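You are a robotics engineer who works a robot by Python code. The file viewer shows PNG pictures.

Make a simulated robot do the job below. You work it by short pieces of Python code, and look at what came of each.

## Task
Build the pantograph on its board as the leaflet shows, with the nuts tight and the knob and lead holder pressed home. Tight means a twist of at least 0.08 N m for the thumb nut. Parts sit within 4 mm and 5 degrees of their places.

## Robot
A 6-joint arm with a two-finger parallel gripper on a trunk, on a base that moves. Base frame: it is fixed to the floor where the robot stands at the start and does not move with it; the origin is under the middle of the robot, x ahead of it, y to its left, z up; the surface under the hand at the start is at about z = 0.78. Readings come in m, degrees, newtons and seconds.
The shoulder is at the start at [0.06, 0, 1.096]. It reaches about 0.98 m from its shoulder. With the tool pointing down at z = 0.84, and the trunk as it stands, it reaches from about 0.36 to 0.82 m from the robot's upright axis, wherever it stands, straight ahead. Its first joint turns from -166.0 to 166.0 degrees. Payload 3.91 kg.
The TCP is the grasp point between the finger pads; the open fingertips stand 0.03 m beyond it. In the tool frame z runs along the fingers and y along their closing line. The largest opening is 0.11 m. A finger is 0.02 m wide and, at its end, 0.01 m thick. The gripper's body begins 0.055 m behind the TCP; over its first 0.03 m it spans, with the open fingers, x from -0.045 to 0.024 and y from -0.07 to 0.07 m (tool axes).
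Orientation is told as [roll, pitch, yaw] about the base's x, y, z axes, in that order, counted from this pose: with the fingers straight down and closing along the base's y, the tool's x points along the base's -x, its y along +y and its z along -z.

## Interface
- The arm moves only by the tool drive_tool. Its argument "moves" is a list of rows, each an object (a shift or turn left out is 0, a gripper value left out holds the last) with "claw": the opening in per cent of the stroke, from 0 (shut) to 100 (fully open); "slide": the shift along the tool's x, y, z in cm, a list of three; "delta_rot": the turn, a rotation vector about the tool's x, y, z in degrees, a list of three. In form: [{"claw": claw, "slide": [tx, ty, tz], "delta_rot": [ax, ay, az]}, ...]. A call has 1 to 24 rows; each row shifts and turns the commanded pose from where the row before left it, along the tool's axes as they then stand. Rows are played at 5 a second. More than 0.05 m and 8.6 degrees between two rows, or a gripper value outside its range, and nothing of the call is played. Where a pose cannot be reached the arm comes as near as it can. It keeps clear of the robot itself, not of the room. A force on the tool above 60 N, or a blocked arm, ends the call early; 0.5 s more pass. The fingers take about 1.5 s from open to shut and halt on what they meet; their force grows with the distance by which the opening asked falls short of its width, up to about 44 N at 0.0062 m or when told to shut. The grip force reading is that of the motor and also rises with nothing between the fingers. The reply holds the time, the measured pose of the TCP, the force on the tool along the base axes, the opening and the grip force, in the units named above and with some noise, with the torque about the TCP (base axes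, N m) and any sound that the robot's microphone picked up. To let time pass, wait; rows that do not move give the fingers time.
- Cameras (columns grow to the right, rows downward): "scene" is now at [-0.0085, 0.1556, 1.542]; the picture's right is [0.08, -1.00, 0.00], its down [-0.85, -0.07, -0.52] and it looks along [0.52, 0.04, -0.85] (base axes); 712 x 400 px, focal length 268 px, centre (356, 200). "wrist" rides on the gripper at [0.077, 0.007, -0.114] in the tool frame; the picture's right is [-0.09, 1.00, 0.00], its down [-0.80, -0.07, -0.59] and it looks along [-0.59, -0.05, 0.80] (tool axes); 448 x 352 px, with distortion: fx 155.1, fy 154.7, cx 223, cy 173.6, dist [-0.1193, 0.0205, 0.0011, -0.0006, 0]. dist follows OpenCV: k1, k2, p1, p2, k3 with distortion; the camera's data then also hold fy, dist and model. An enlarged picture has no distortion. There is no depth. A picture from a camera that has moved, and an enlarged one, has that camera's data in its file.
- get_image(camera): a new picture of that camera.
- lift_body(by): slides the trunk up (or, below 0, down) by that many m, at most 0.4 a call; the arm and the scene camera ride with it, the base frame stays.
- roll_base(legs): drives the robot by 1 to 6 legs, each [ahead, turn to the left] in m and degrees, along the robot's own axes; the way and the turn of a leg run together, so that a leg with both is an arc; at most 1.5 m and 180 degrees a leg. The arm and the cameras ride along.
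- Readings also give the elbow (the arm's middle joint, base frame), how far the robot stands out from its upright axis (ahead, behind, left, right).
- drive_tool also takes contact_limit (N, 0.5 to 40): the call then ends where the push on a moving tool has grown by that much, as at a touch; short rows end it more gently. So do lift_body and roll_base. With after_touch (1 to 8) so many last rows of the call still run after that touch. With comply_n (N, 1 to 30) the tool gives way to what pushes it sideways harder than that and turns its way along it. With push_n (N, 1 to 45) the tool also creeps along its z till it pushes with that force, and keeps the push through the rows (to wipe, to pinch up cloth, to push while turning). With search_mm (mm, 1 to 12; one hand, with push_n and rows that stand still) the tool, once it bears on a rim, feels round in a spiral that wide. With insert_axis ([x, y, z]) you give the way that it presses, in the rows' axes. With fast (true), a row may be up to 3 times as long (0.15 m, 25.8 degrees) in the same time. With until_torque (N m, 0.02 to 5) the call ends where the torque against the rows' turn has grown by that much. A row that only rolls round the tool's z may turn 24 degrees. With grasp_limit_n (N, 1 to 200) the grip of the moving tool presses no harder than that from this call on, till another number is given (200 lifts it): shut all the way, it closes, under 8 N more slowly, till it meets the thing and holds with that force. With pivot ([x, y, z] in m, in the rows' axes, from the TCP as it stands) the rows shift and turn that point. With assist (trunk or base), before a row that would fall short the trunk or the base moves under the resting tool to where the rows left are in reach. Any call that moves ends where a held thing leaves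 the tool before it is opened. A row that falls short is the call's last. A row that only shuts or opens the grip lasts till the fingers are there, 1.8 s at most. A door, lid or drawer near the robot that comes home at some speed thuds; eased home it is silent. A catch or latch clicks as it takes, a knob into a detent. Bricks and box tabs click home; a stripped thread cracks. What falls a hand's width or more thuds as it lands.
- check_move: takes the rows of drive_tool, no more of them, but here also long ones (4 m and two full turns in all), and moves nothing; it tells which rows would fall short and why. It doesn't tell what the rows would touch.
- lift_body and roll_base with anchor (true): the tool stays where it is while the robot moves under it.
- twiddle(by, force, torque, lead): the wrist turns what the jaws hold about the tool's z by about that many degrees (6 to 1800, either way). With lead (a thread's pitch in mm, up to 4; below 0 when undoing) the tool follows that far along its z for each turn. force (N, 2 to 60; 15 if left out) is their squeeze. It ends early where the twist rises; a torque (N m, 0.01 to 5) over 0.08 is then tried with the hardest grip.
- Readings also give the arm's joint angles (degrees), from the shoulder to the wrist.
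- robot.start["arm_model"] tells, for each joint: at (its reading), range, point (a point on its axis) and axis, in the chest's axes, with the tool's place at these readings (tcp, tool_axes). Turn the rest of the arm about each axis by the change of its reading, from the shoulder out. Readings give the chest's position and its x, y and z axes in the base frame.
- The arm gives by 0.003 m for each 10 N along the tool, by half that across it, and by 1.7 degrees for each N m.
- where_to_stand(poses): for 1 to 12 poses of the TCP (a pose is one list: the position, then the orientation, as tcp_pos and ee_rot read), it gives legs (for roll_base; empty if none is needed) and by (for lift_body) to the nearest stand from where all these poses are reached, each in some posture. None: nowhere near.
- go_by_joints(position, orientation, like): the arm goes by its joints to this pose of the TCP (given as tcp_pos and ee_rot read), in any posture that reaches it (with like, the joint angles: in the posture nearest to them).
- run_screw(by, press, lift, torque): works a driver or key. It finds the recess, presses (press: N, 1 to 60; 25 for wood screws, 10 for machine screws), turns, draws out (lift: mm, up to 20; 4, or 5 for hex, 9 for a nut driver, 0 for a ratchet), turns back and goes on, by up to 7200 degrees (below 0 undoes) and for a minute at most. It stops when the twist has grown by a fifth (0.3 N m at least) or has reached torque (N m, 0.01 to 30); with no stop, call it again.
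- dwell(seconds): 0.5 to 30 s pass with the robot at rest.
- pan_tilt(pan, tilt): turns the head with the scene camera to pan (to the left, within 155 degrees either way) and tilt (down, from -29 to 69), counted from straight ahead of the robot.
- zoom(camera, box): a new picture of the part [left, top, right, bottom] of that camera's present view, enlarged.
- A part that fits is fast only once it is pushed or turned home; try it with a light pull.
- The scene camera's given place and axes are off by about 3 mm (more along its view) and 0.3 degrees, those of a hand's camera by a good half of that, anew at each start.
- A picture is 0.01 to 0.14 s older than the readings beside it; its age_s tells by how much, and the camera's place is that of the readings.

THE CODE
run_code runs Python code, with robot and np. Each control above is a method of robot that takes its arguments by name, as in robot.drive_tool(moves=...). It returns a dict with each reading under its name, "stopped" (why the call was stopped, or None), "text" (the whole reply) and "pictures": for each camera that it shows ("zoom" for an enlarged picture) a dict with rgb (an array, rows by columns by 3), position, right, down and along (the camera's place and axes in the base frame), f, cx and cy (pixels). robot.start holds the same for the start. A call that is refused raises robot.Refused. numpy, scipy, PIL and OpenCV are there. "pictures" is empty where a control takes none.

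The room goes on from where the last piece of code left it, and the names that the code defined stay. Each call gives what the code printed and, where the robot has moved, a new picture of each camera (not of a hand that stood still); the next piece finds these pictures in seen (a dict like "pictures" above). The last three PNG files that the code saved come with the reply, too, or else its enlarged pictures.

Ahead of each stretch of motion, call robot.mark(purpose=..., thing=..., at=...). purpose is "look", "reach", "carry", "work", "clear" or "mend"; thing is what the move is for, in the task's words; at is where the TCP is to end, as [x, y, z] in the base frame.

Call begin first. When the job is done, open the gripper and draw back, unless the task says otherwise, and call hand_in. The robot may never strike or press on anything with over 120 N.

Request:
begin()

```text
The code runs in /workdir/runs/start0.
time_s: 0.0
tcp_pos: [0.4335, -0.2321, 1.0525]
ee_rot: [0.0, 0.0, 0.0]
contact_force: [0.0, 0.3, 0.8]
ft_torque: [-0.04, -0.01, 0.02]
width: 0.1099
grasp_force: 0.0
joint angles: [31.9, 14.5, 0.0, 116.9, 0.0, 48.6, -31.9]
elbow: [0.1764, -0.0714, 1.4748]
trunk travel left (down, up): [-0.521, 0.089]
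robot x, y, heading: [0.0037, -0.0024, 0.0]
stands out: [0.492, 0.26, 0.263, 0.302]
chest position: [0.0001, 0.0005, 1.0966]
chest axes: [[1.0, 0.0, -0.0001], [0.0, 1.0, 0.0], [0.0001, 0.0, 1.0]]
head pan, tilt: [4.7, 58.7]
at 0 s; pictures: scene, wrist
```

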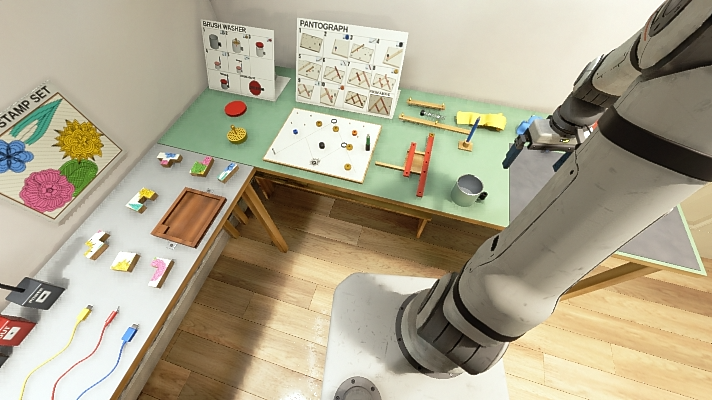

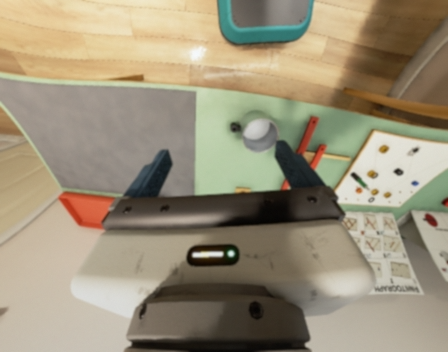

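```python
from PIL import Image
import cv2, os, json
print(robot.start.keys())
print(robot.start['arm_model'])
print({k:(v if k!='rgb' else v.shape) for k,v in robot.start['pictures']['scene'].items()})
def save(p,name):
    Image.fromarray(np.asarray(p['rgb']).astype(np.uint8)).save(name)
r=robot.zoom(camera='scene',box=[285,10,415,125])
print(r['text']); print({k:(v if k!='rgb' else v.shape) for k,v in r['pictures']['zoom'].items()})
save(r['pictures']['zoom'],'a.png')
r=robot.zoom(camera='scene',box=[255,100,395,190]);save(r['pictures']['zoom'],'b.png')
r=robot.zoom(camera='scene',box=[365,90,505,210]);save(r['pictures']['zoom'],'c.png')
```

```text
dict_keys(['stopped', 'text', 'time_s', 'tcp_pos', 'ee_rot', 'contact_force', 'ft_torque', 'width', 'grasp_force', 'joint angles', 'elbow', 'trunk travel left (down, up)', 'robot x, y, heading', 'stands out', 'chest position', 'chest axes', 'head pan, tilt', 'pictures', 'arm_model'])
{'at': [31.87, 14.5, 0.0, 116.93, -0.01, 48.57, -31.87], 'range': [[-164.0, 164.0], [-84.0, 118.0], [0.0, 0.0], [2.0, 147.0], [-164.0, 164.0], [-115.0, 115.0], [-172.0, 172.0]], 'point': [[0.0599, 0.0, -0.1598], [0.0599, 0.0, 0.0002], [0.0854, -0.0159, 0.1163], [0.176, -0.0722, 0.378], [0.2726, -0.1323, 0.328], [0.4328, -0.2319, 0.1615], [0.4328, -0.2319, 0.0915]], 'axis': [[0.0001, 0.0, -1.0], [0.528, 0.8492, 0.0], [0.0, 0.0, 0.0], [0.528, 0.8492, 0.0], [0.6367, -0.3959, -0.6617], [0.528, 0.8493, 0.0], [0.0001, -0.0001, -1.0]], 'slides': [False, False, False, False, False, False, False], 'tcp': [0.4329, -0.2319, -0.0435], 'tool_axes': [[-1.0, 0.0, -0.0001], [0.0, 1.0, -0.0001], [0.0001, -0.0001, -1.0]]}
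{'position': array([-0.0085,  0.1556,  1.542 ]), 'right': array([ 0.0828, -0.9966,  0.    ]), 'down': array([-0.8519, -0.0708, -0.5189]), 'along': array([ 0.5171,  0.043 , -0.8548]), 'f': 268.4, 'cx': 356.0, 'cy': 200.0, 'age_s': 0.044, 'rgb': (400, 712, 3)}
3.48 times; it has an f, cx and cy of its own
{'position': array([-0.0085,  0.1556,  1.542 ]), 'right': array([ 0.0828, -0.9966,  0.    ]), 'down': array([-0.8519, -0.0708, -0.5189]), 'along': array([ 0.5171,  0.043 , -0.8548]), 'f': 933.6, 'cx': 376.9, 'cy': 660.9, 'age_s': 0.044, 'rgb': (400, 712, 3)}
at 0 s; pictures: a.png, b.png, c.png
```

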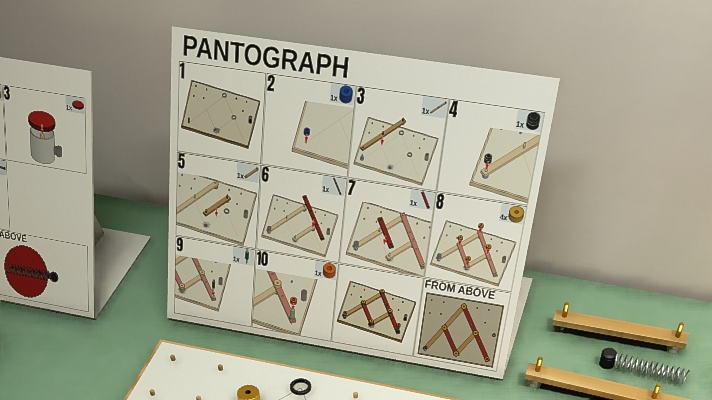

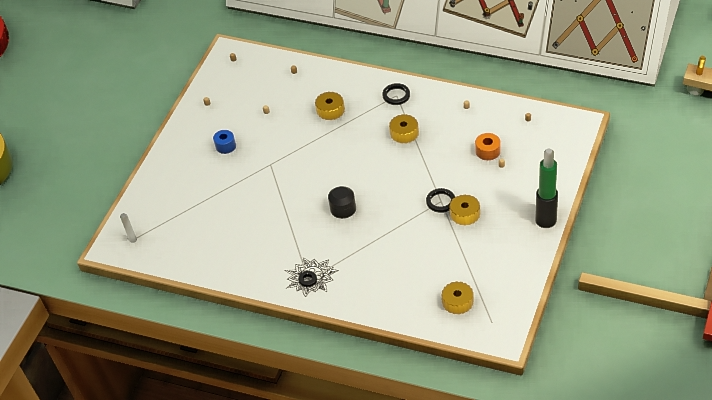

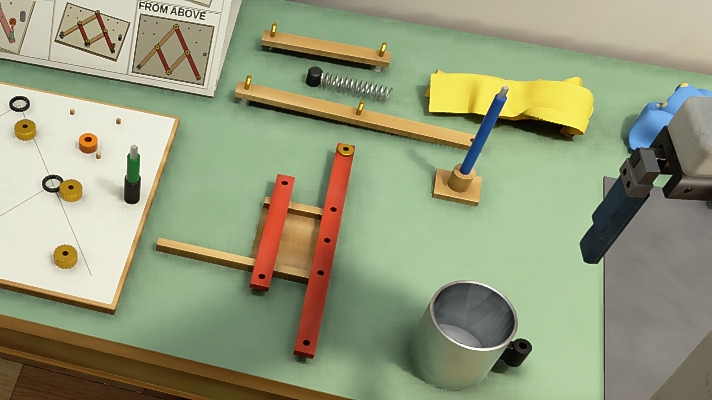

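```python
def zoom(box,name=None,cam='scene',up=1):
    r=robot.zoom(camera=cam,box=box); p=r['pictures']['zoom']
    if name:
        im=Image.fromarray(np.asarray(p['rgb']).astype(np.uint8))
        if up!=1: im=im.resize((im.width*up,im.height*up),Image.LANCZOS)
        im.save(name)
    return p
p=zoom([295,25,355,65],'a.png',up=2)
p=zoom([345,30,410,70],'b.png',up=2)
p=zoom([293,52,353,88],'c.png',up=2)
```

```text
at 0 s; pictures: a.png, b.png, c.png
```

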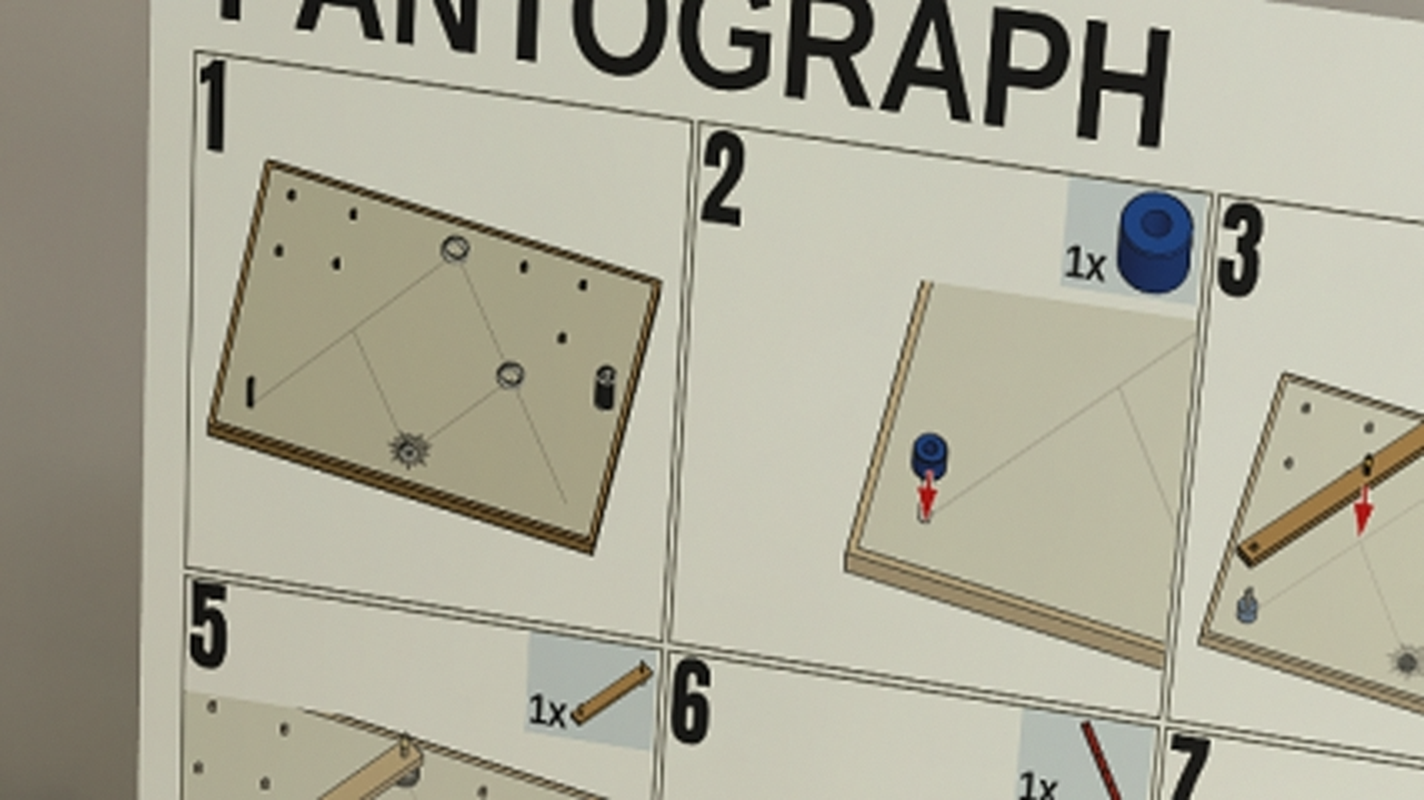

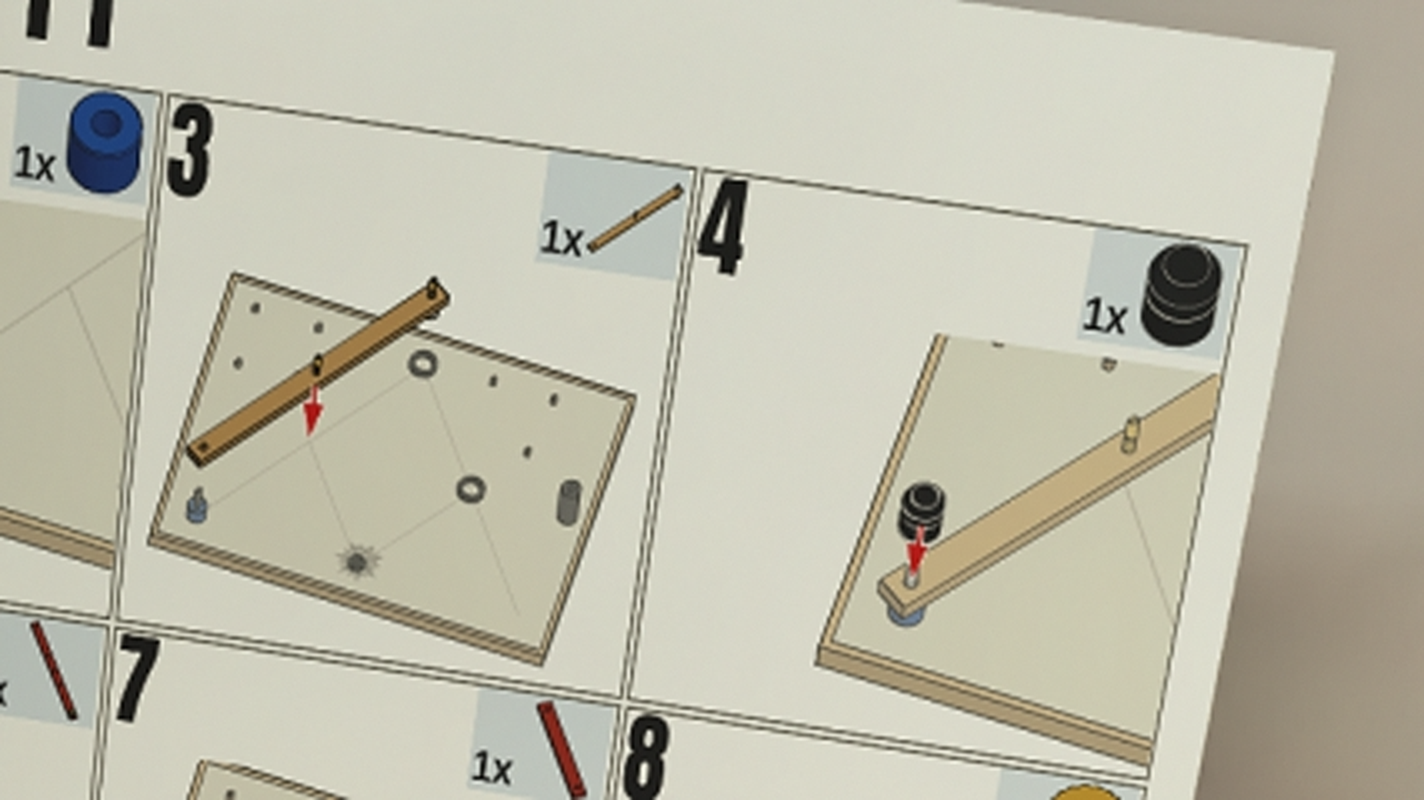

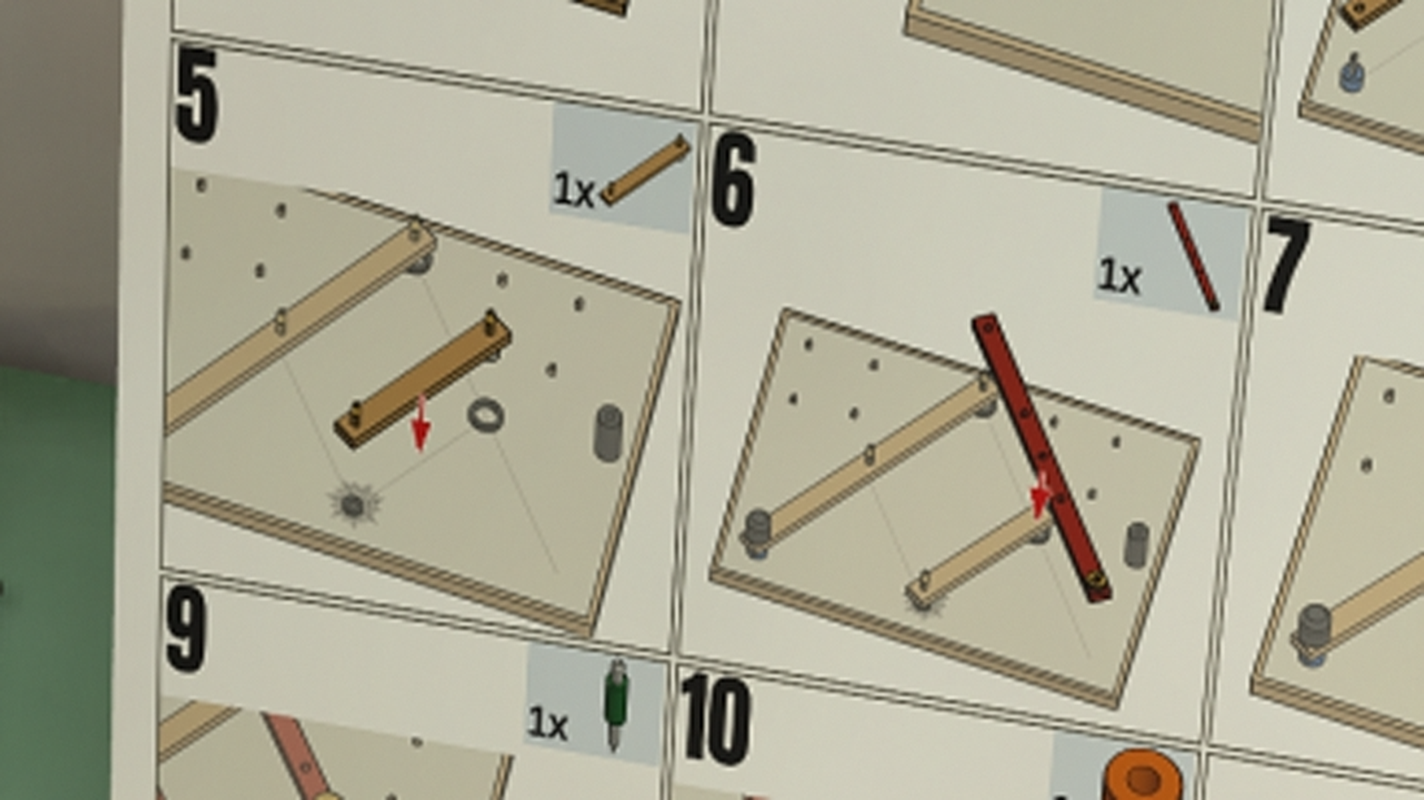

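```python
p=zoom([342,60,402,96],'a.png',up=2)
p=zoom([293,77,353,113],'b.png',up=2)
p=zoom([340,84,400,120],'c.png',up=2)
```

```text
at 0 s; pictures: a.png, b.png, c.png
```

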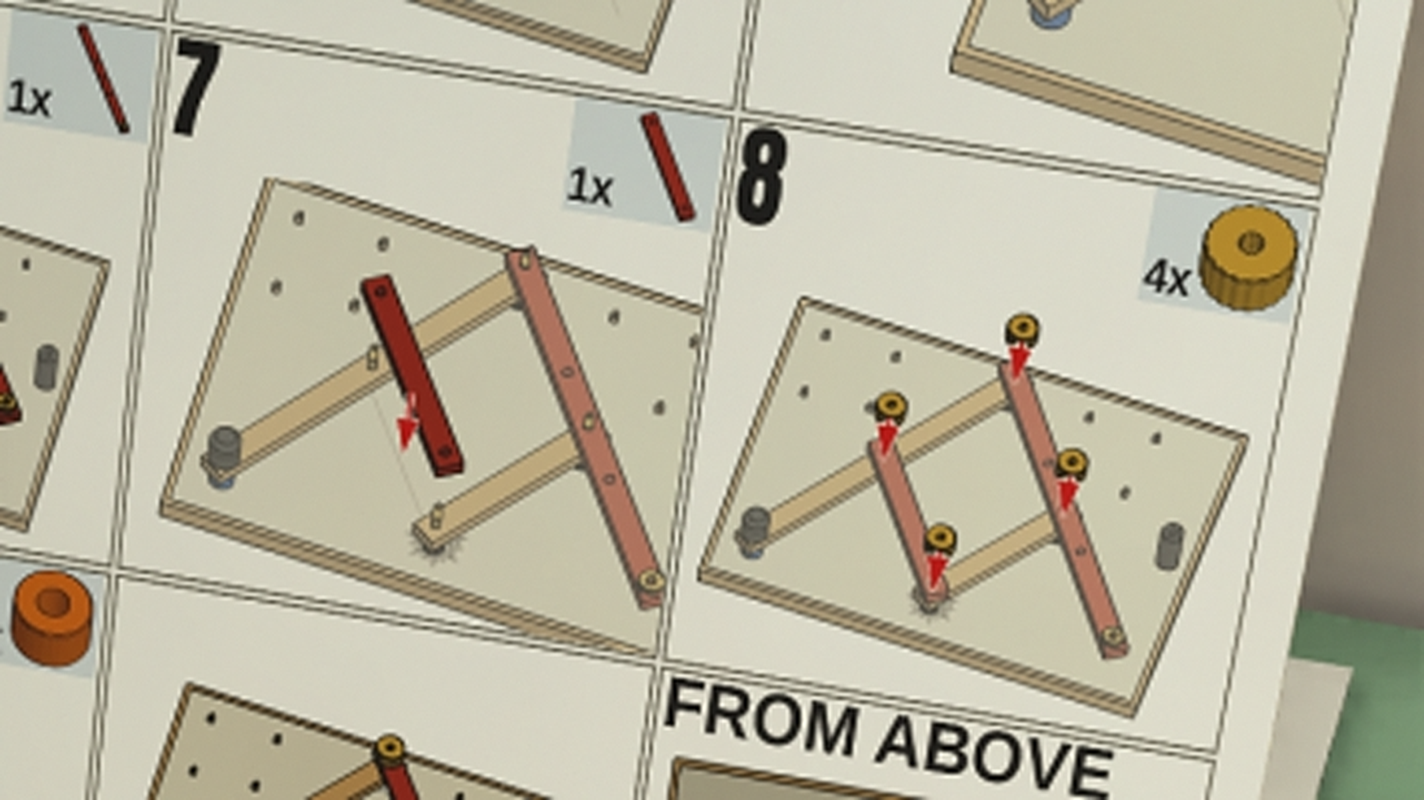

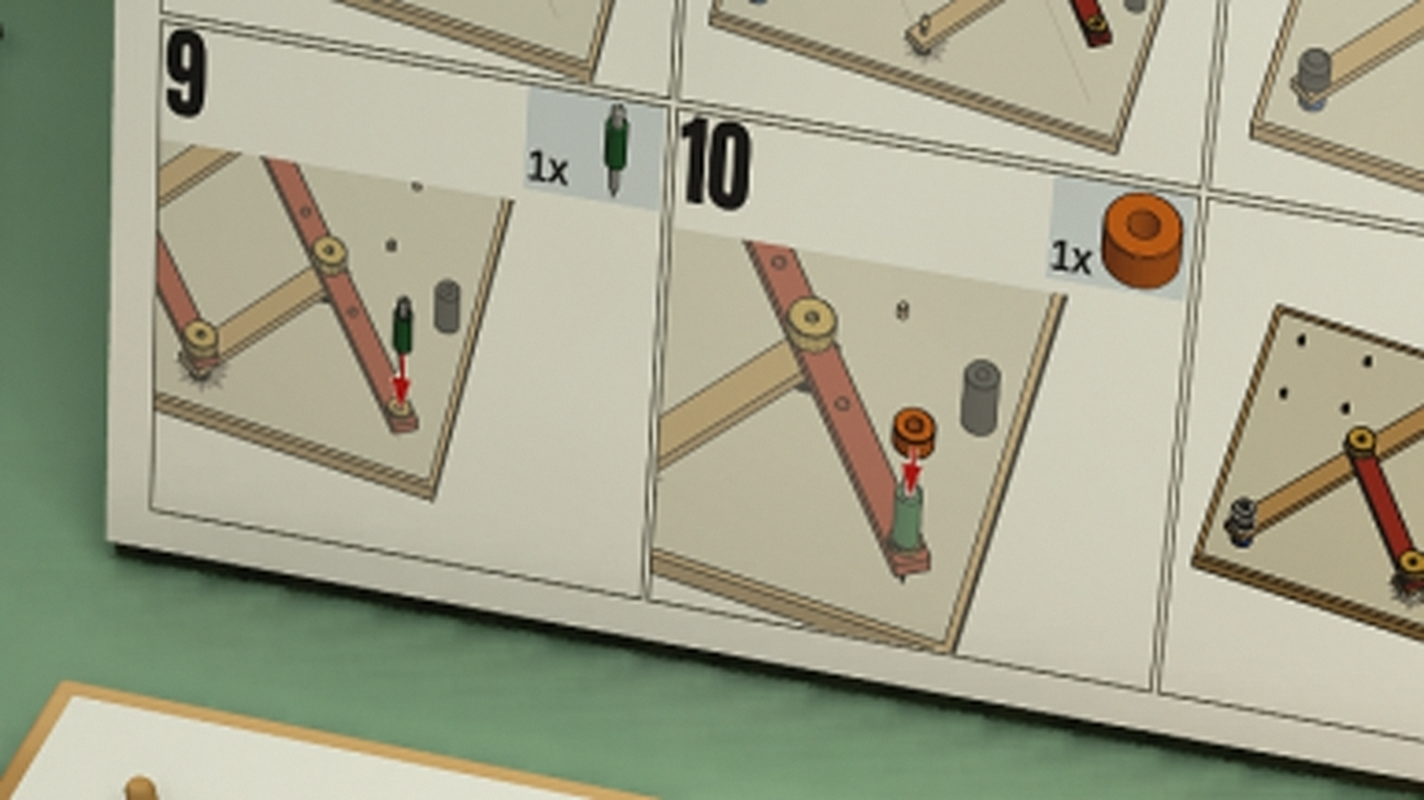

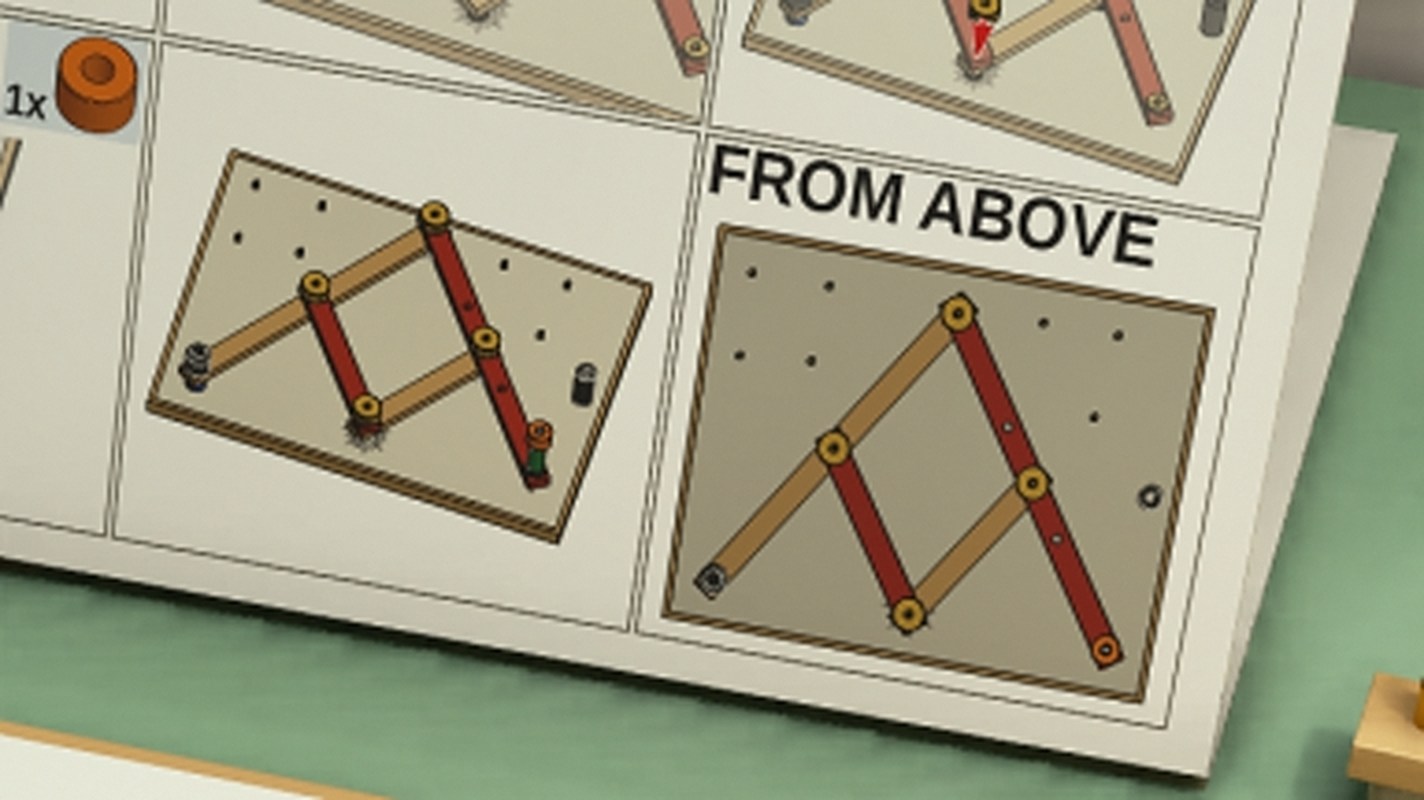

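```python
Z={}
Z['b1']=zoom([260,130,330,175],'a.png',up=2)
Z['b2']=zoom([285,105,355,145],'b.png',up=2)
Z['b3']=zoom([315,125,395,185],'c.png',up=2)
for k,p in Z.items(): print(k,p['f'],p['cx'],p['cy'])
```

```text
b1 2386.0 898.2 622.2
b2 2684.2 716.0 950.0
b3 1789.5 362.7 500.0
at 0 s; pictures: a.png, b.png, c.png
```

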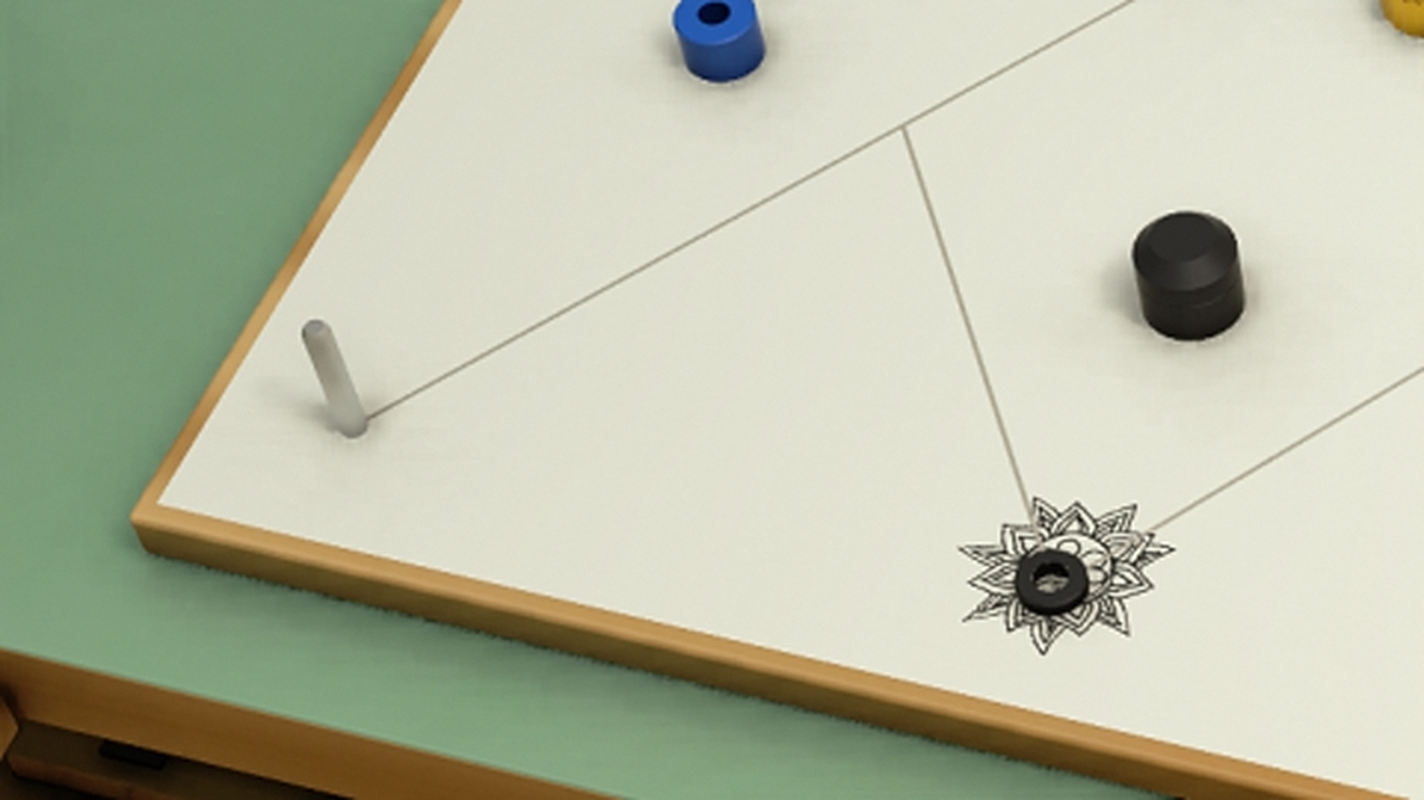

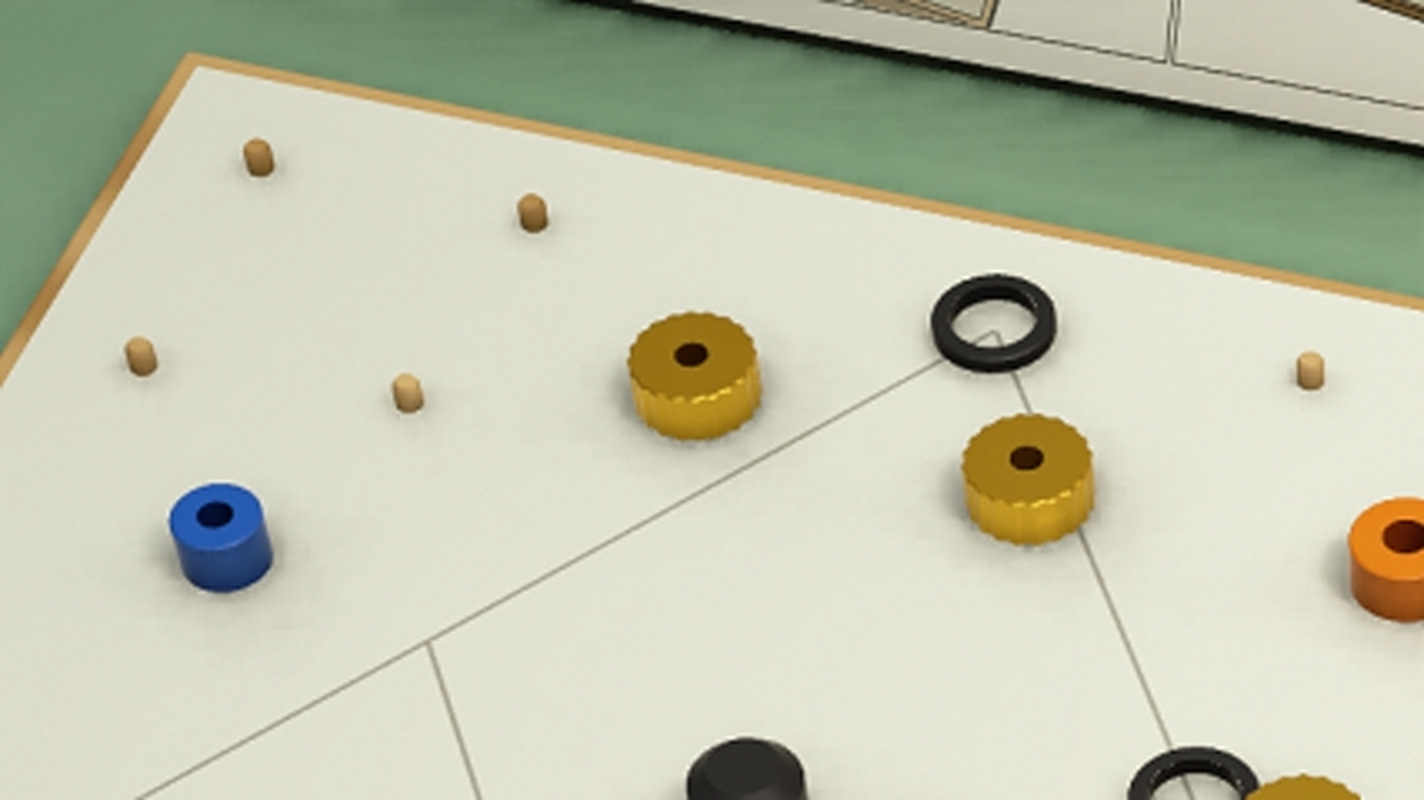

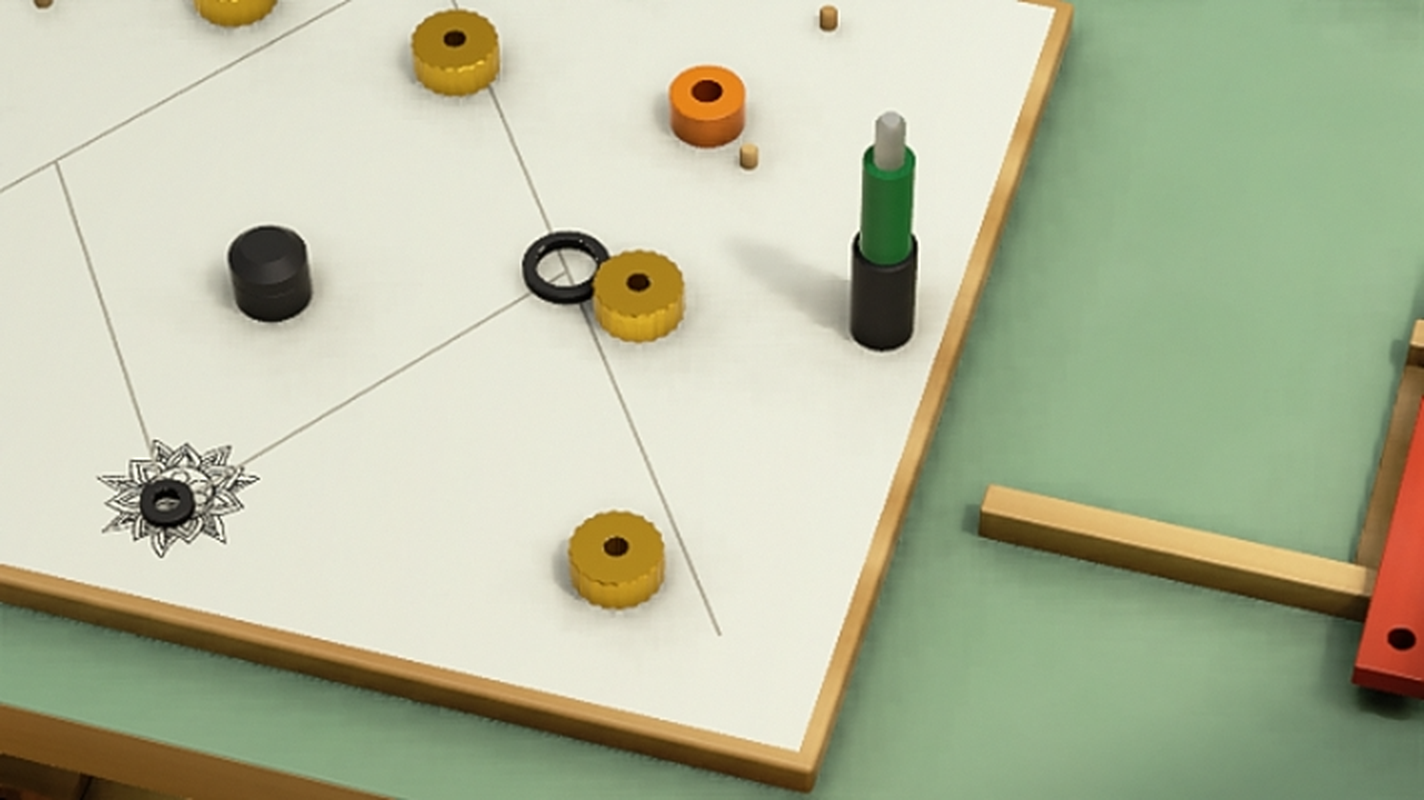

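```python
Z['w']=zoom([393,92,478,140],'a.png',up=2)
Z['r']=zoom([370,128,450,200],'b.png',up=2)
Z['r2']=zoom([440,105,500,155],'c.png',up=2)
for k,p in Z.items(): print(k,p['f'],p['cx'],p['cy'])
```

```text
b1 2386.0 898.2 622.2
b2 2684.2 716.0 950.0
b3 1789.5 362.7 500.0
w 2236.9 -306.5 900.0
r 1491.2 56.0 400.0
r2 2147.4 -556.0 760.0
at 0 s; pictures: a.png, b.png, c.png
```

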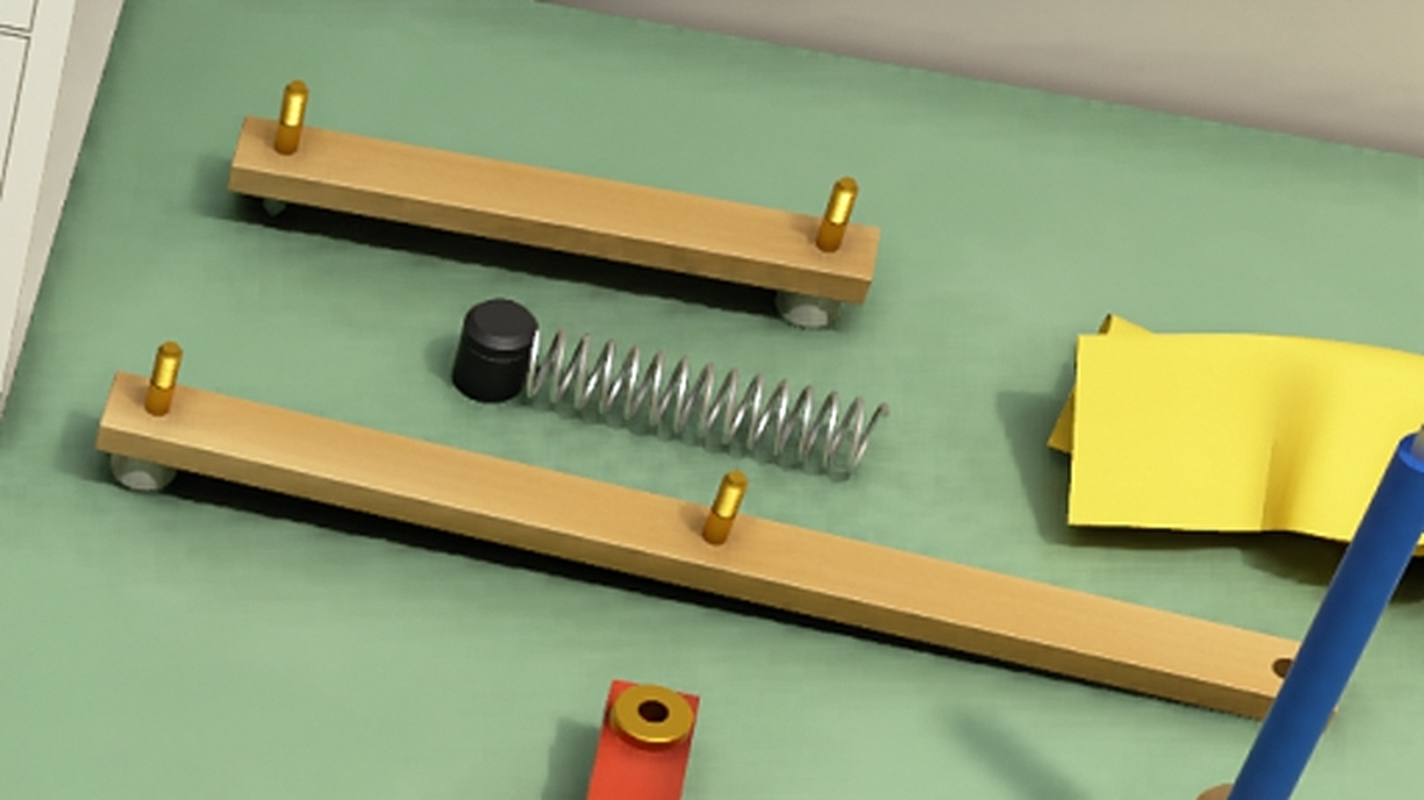

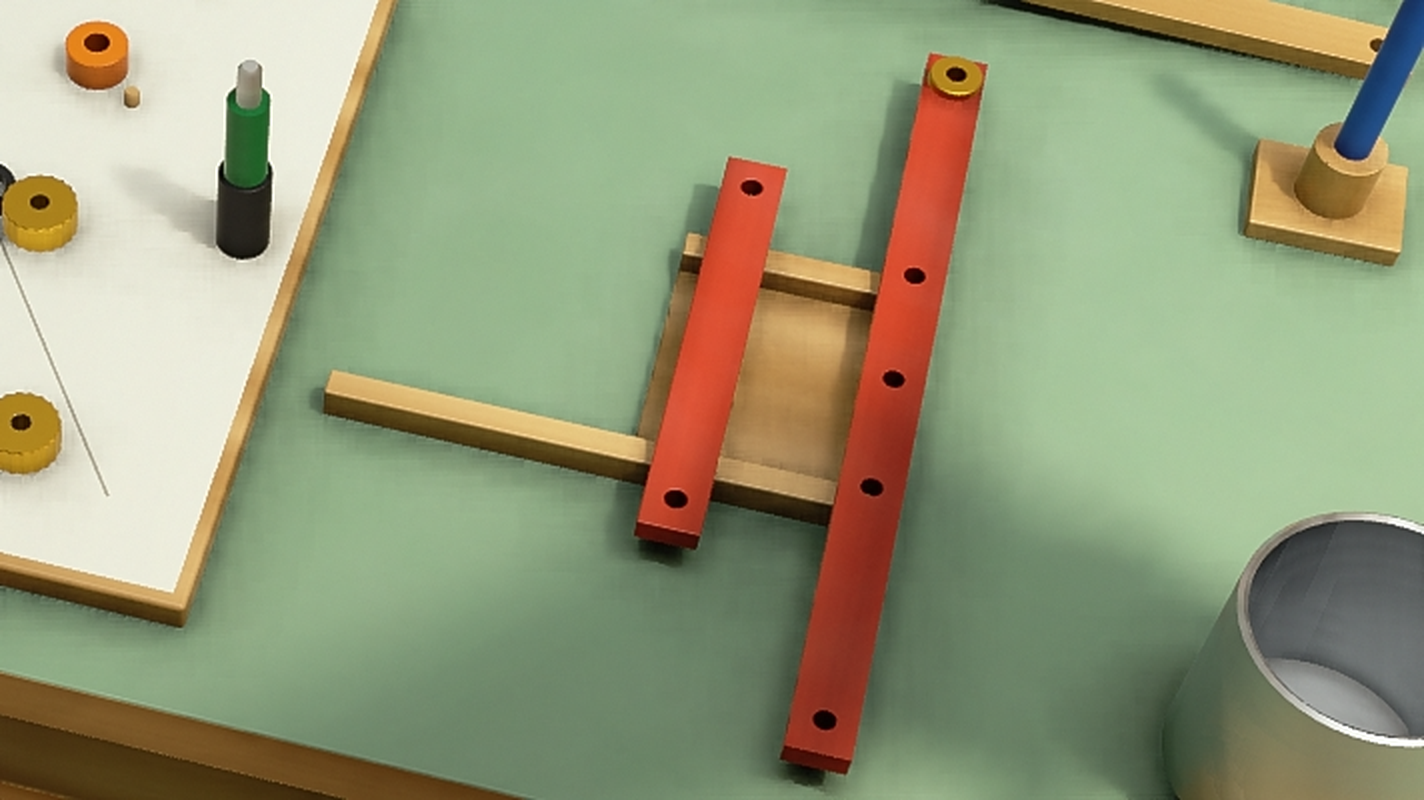

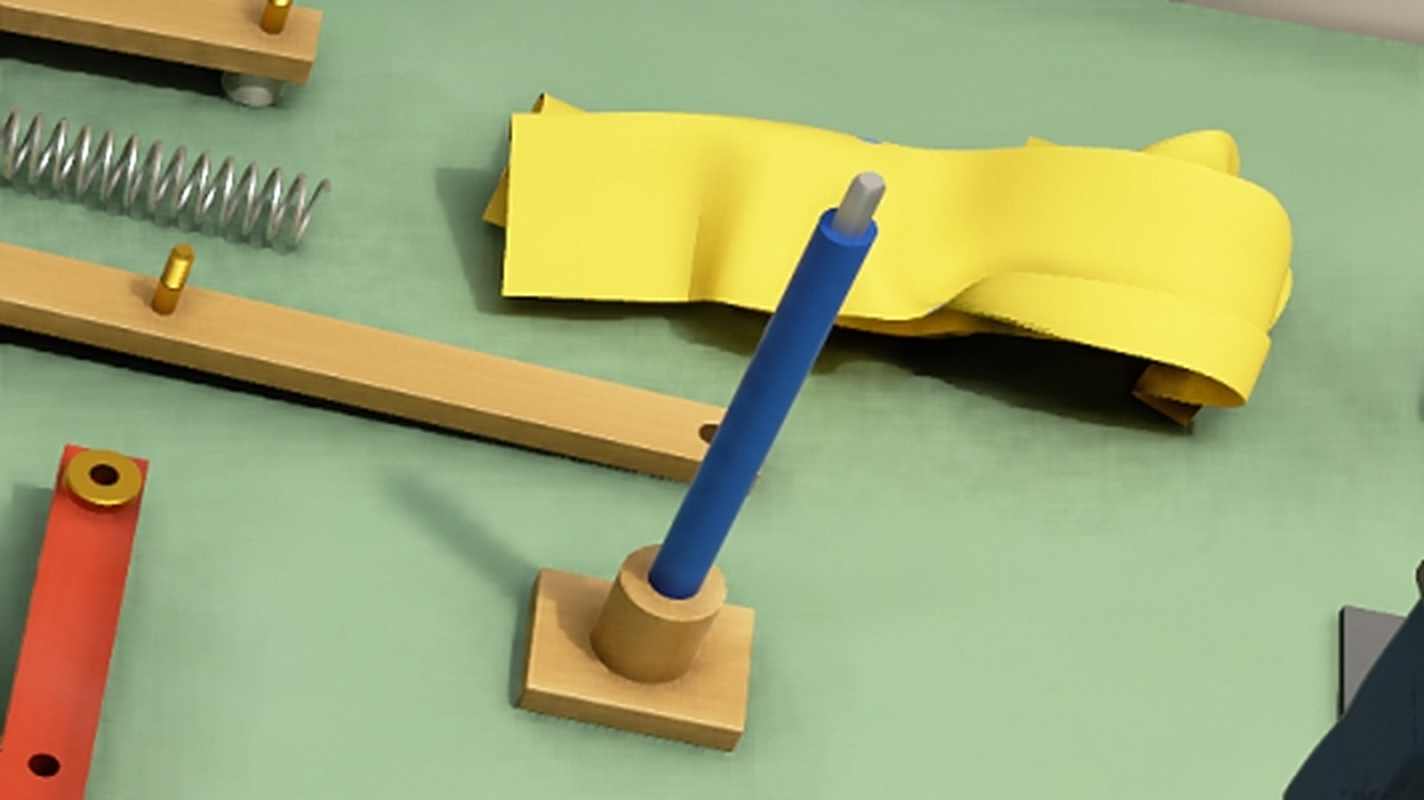

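```python
np.set_printoptions(precision=4,suppress=True,linewidth=160)
def ray(p,u,v,up=1):
    # u,v in a picture saved 'up' times larger; pixel coordinates are continuous (centre = cx)
    u=u/up; v=v/up
    d=np.array(p['along'])+np.array(p['right'])*(u-p['cx'])/p['f']+np.array(p['down'])*(v-p['cy'])/p.get('fy',p['f'])
    return np.array(p['position']),d/np.linalg.norm(d)
def bp(p,u,v,z,up=1):
    o,d=ray(p,u,v,up); return o+d*(z-o[2])/d[2]
def proj(p,X,up=1):
    d=np.asarray(X)-np.array(p['position']); zz=d@np.array(p['along'])
    return np.stack([(p['cx']+p['f']*(d@np.array(p['right']))/zz)*up,(p['cy']+p.get('fy',p['f'])*(d@np.array(p['down']))/zz)*up],-1)
zb=0.79
for n,k,u,v,z in [('corner NL top','b1',133,517,zb),('corner NL bot','b1',146,552,0.78),('post base','b1',353,425,zb),('post top','b1',316,328,zb+.04),('M line','b1',903,126,zb),('ringT','b1',1052,577,zb+.004),
  ('knob top','b1',1185,238,zb+.022),('spacer top','b2',216,514,zb+.014),('ringA','b2',994,332,zb),('nut1','b2',691,354,zb+.012),('nut2','b2',1026,457,zb+.012),('corner FL','b2',188,53,zb),
  ('ringB','b3',567,272,zb),('nut3','b3',638,282,zb+.012),('nut4','b3',616,546,zb+.012),('line end','b3',720,635,zb),('orange','b3',707,90,zb+.014),('holder base','b3',881,325,zb),('holder top','b3',890,120,zb+.08),('corner NR','b3',815,768,zb),('corner FR','b3',1073,5,zb),
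  ('sw studL','w',286,148,0.80),('sw studR','w',829,245,0.80),('lw studL','w',157,408,0.80),('lw studM','w',715,537,0.794),('lw hole','w',1285,667,0.788),('blackplug','w',500,322,0.80),
  ('sr far','r',751,187,0.80),('sr near','r',676,498,0.80),('lr far','r',956,74,0.803),('lr2','r',914,275,.8),('lr3','r',893,379,.8),('lr4','r',871,487,.8),('lr near','r',824,720,.8),('blue base','r2',648,645,0.79),('blue top','r2',868,182,0.91)]:
    print(n,bp(Z[k],u,v,z,2))
S0=robot.start['pictures']['scene']
for n,u,v,z in [('leaf BL',296,102,.78),('leaf BR',392,119,.78),('table edge',500,228,.78),('table edge L',252,165,.78),('wall',450,98,.78),('mug',467,196,.78),('side table',135,400,.78)]:
    print(n,bp(S0,u,v,z))
print({k:(v if k!='rgb' else v.shape) for k,v in robot.start['pictures']['wrist'].items()})
```

```text
corner NL top [0.5907 0.5445 0.79  ]
corner NL bot [0.5898 0.5446 0.78  ]
post base [0.6184 0.5058 0.79  ]
post top [0.6091 0.5005 0.83  ]
M line [0.7107 0.4081 0.79  ]
ringT [0.5876 0.3548 0.794 ]
knob top [0.6635 0.3374 0.812 ]
spacer top [0.7269 0.4495 0.804 ]
ringA [0.8033 0.3106 0.79  ]
nut1 [0.7794 0.3664 0.802 ]
nut2 [0.7568 0.2977 0.802 ]
corner FL [0.8711 0.4873 0.79  ]
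ringB [0.6807 0.2575 0.79  ]
nut3 [0.6677 0.236  0.802 ]
nut4 [0.5755 0.2329 0.802 ]
line end [0.5578 0.2041 0.79  ]
orange [0.7401 0.2231 0.804 ]
holder base [0.6684 0.1685 0.79  ]
holder top [0.6664 0.1691 0.87  ]
corner NR [0.5175 0.1763 0.79  ]
corner FR [0.7979 0.1195 0.79  ]
sw studL [0.9406 0.0089 0.8   ]
sw studR [ 0.9155 -0.1234  0.8   ]
lw studL [0.8438 0.0416 0.8   ]
lw studM [ 0.8175 -0.0903  0.794 ]
lw hole [ 0.792  -0.2216  0.788 ]
blackplug [ 0.8809 -0.0415  0.8   ]
sr far [0.6956 0.0009 0.8   ]
sr near [0.564  0.0277 0.8   ]
lr far [ 0.7502 -0.0694  0.803 ]
lr2 [ 0.6615 -0.051   0.8   ]
lr3 [ 0.6172 -0.0419  0.8   ]
lr4 [ 0.5733 -0.0328  0.8   ]
lr near [ 0.4854 -0.0147  0.8   ]
blue base [ 0.7189 -0.1967  0.79  ]
blue top [ 0.7398 -0.204   0.91  ]
leaf BL [0.9188 0.4896 0.78  ]
leaf BR [0.8486 0.08   0.78  ]
table edge [ 0.3877 -0.2628  0.78  ]
table edge L [0.5686 0.58   0.78  ]
wall [ 0.9994 -0.1678  0.78  ]
mug [ 0.4989 -0.1755  0.78  ]
side table [-0.1226  0.6533  0.78  ]
{'position': array([ 0.3553, -0.2247,  1.1666]), 'right': array([0.0877, 0.9961, 0.0007]), 'down': array([ 0.8011, -0.0709,  0.5943]), 'along': array([ 0.5921, -0.0515, -0.8043]), 'f': 155.1, 'cx': 223.0, 'cy': 173.6, 'fy': 154.7, 'dist': array([-0.1193,  0.0205,  0.0011, -0.0006,  0.    ]), 'model': 'radial', 'age_s': 0.021, 'rgb': (352, 448, 3)}
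at 0 s; pictures: none, as the robot has not moved
```

```python
p=zoom([195,15,290,100],'a.png',up=2)
p=zoom([490,90,600,180],'b.png',up=2); Z['hand0']=p
p=zoom([100,90,350,240],'c.png',cam='wrist',up=3); Z['w0']=p
print({k:(v if k!='rgb' else v.shape) for k,v in p.items()})
```

```text
{'position': array([ 0.3553, -0.2247,  1.1666]), 'right': array([0.0877, 0.9961, 0.0007]), 'down': array([ 0.8011, -0.0709,  0.5943]), 'along': array([ 0.5921, -0.0515, -0.8043]), 'f': 245.9, 'cx': 219.1, 'cy': 192.8, 'age_s': 0.021, 'rgb': (352, 448, 3)}
at 0 s; pictures: a.png, b.png, c.png
```

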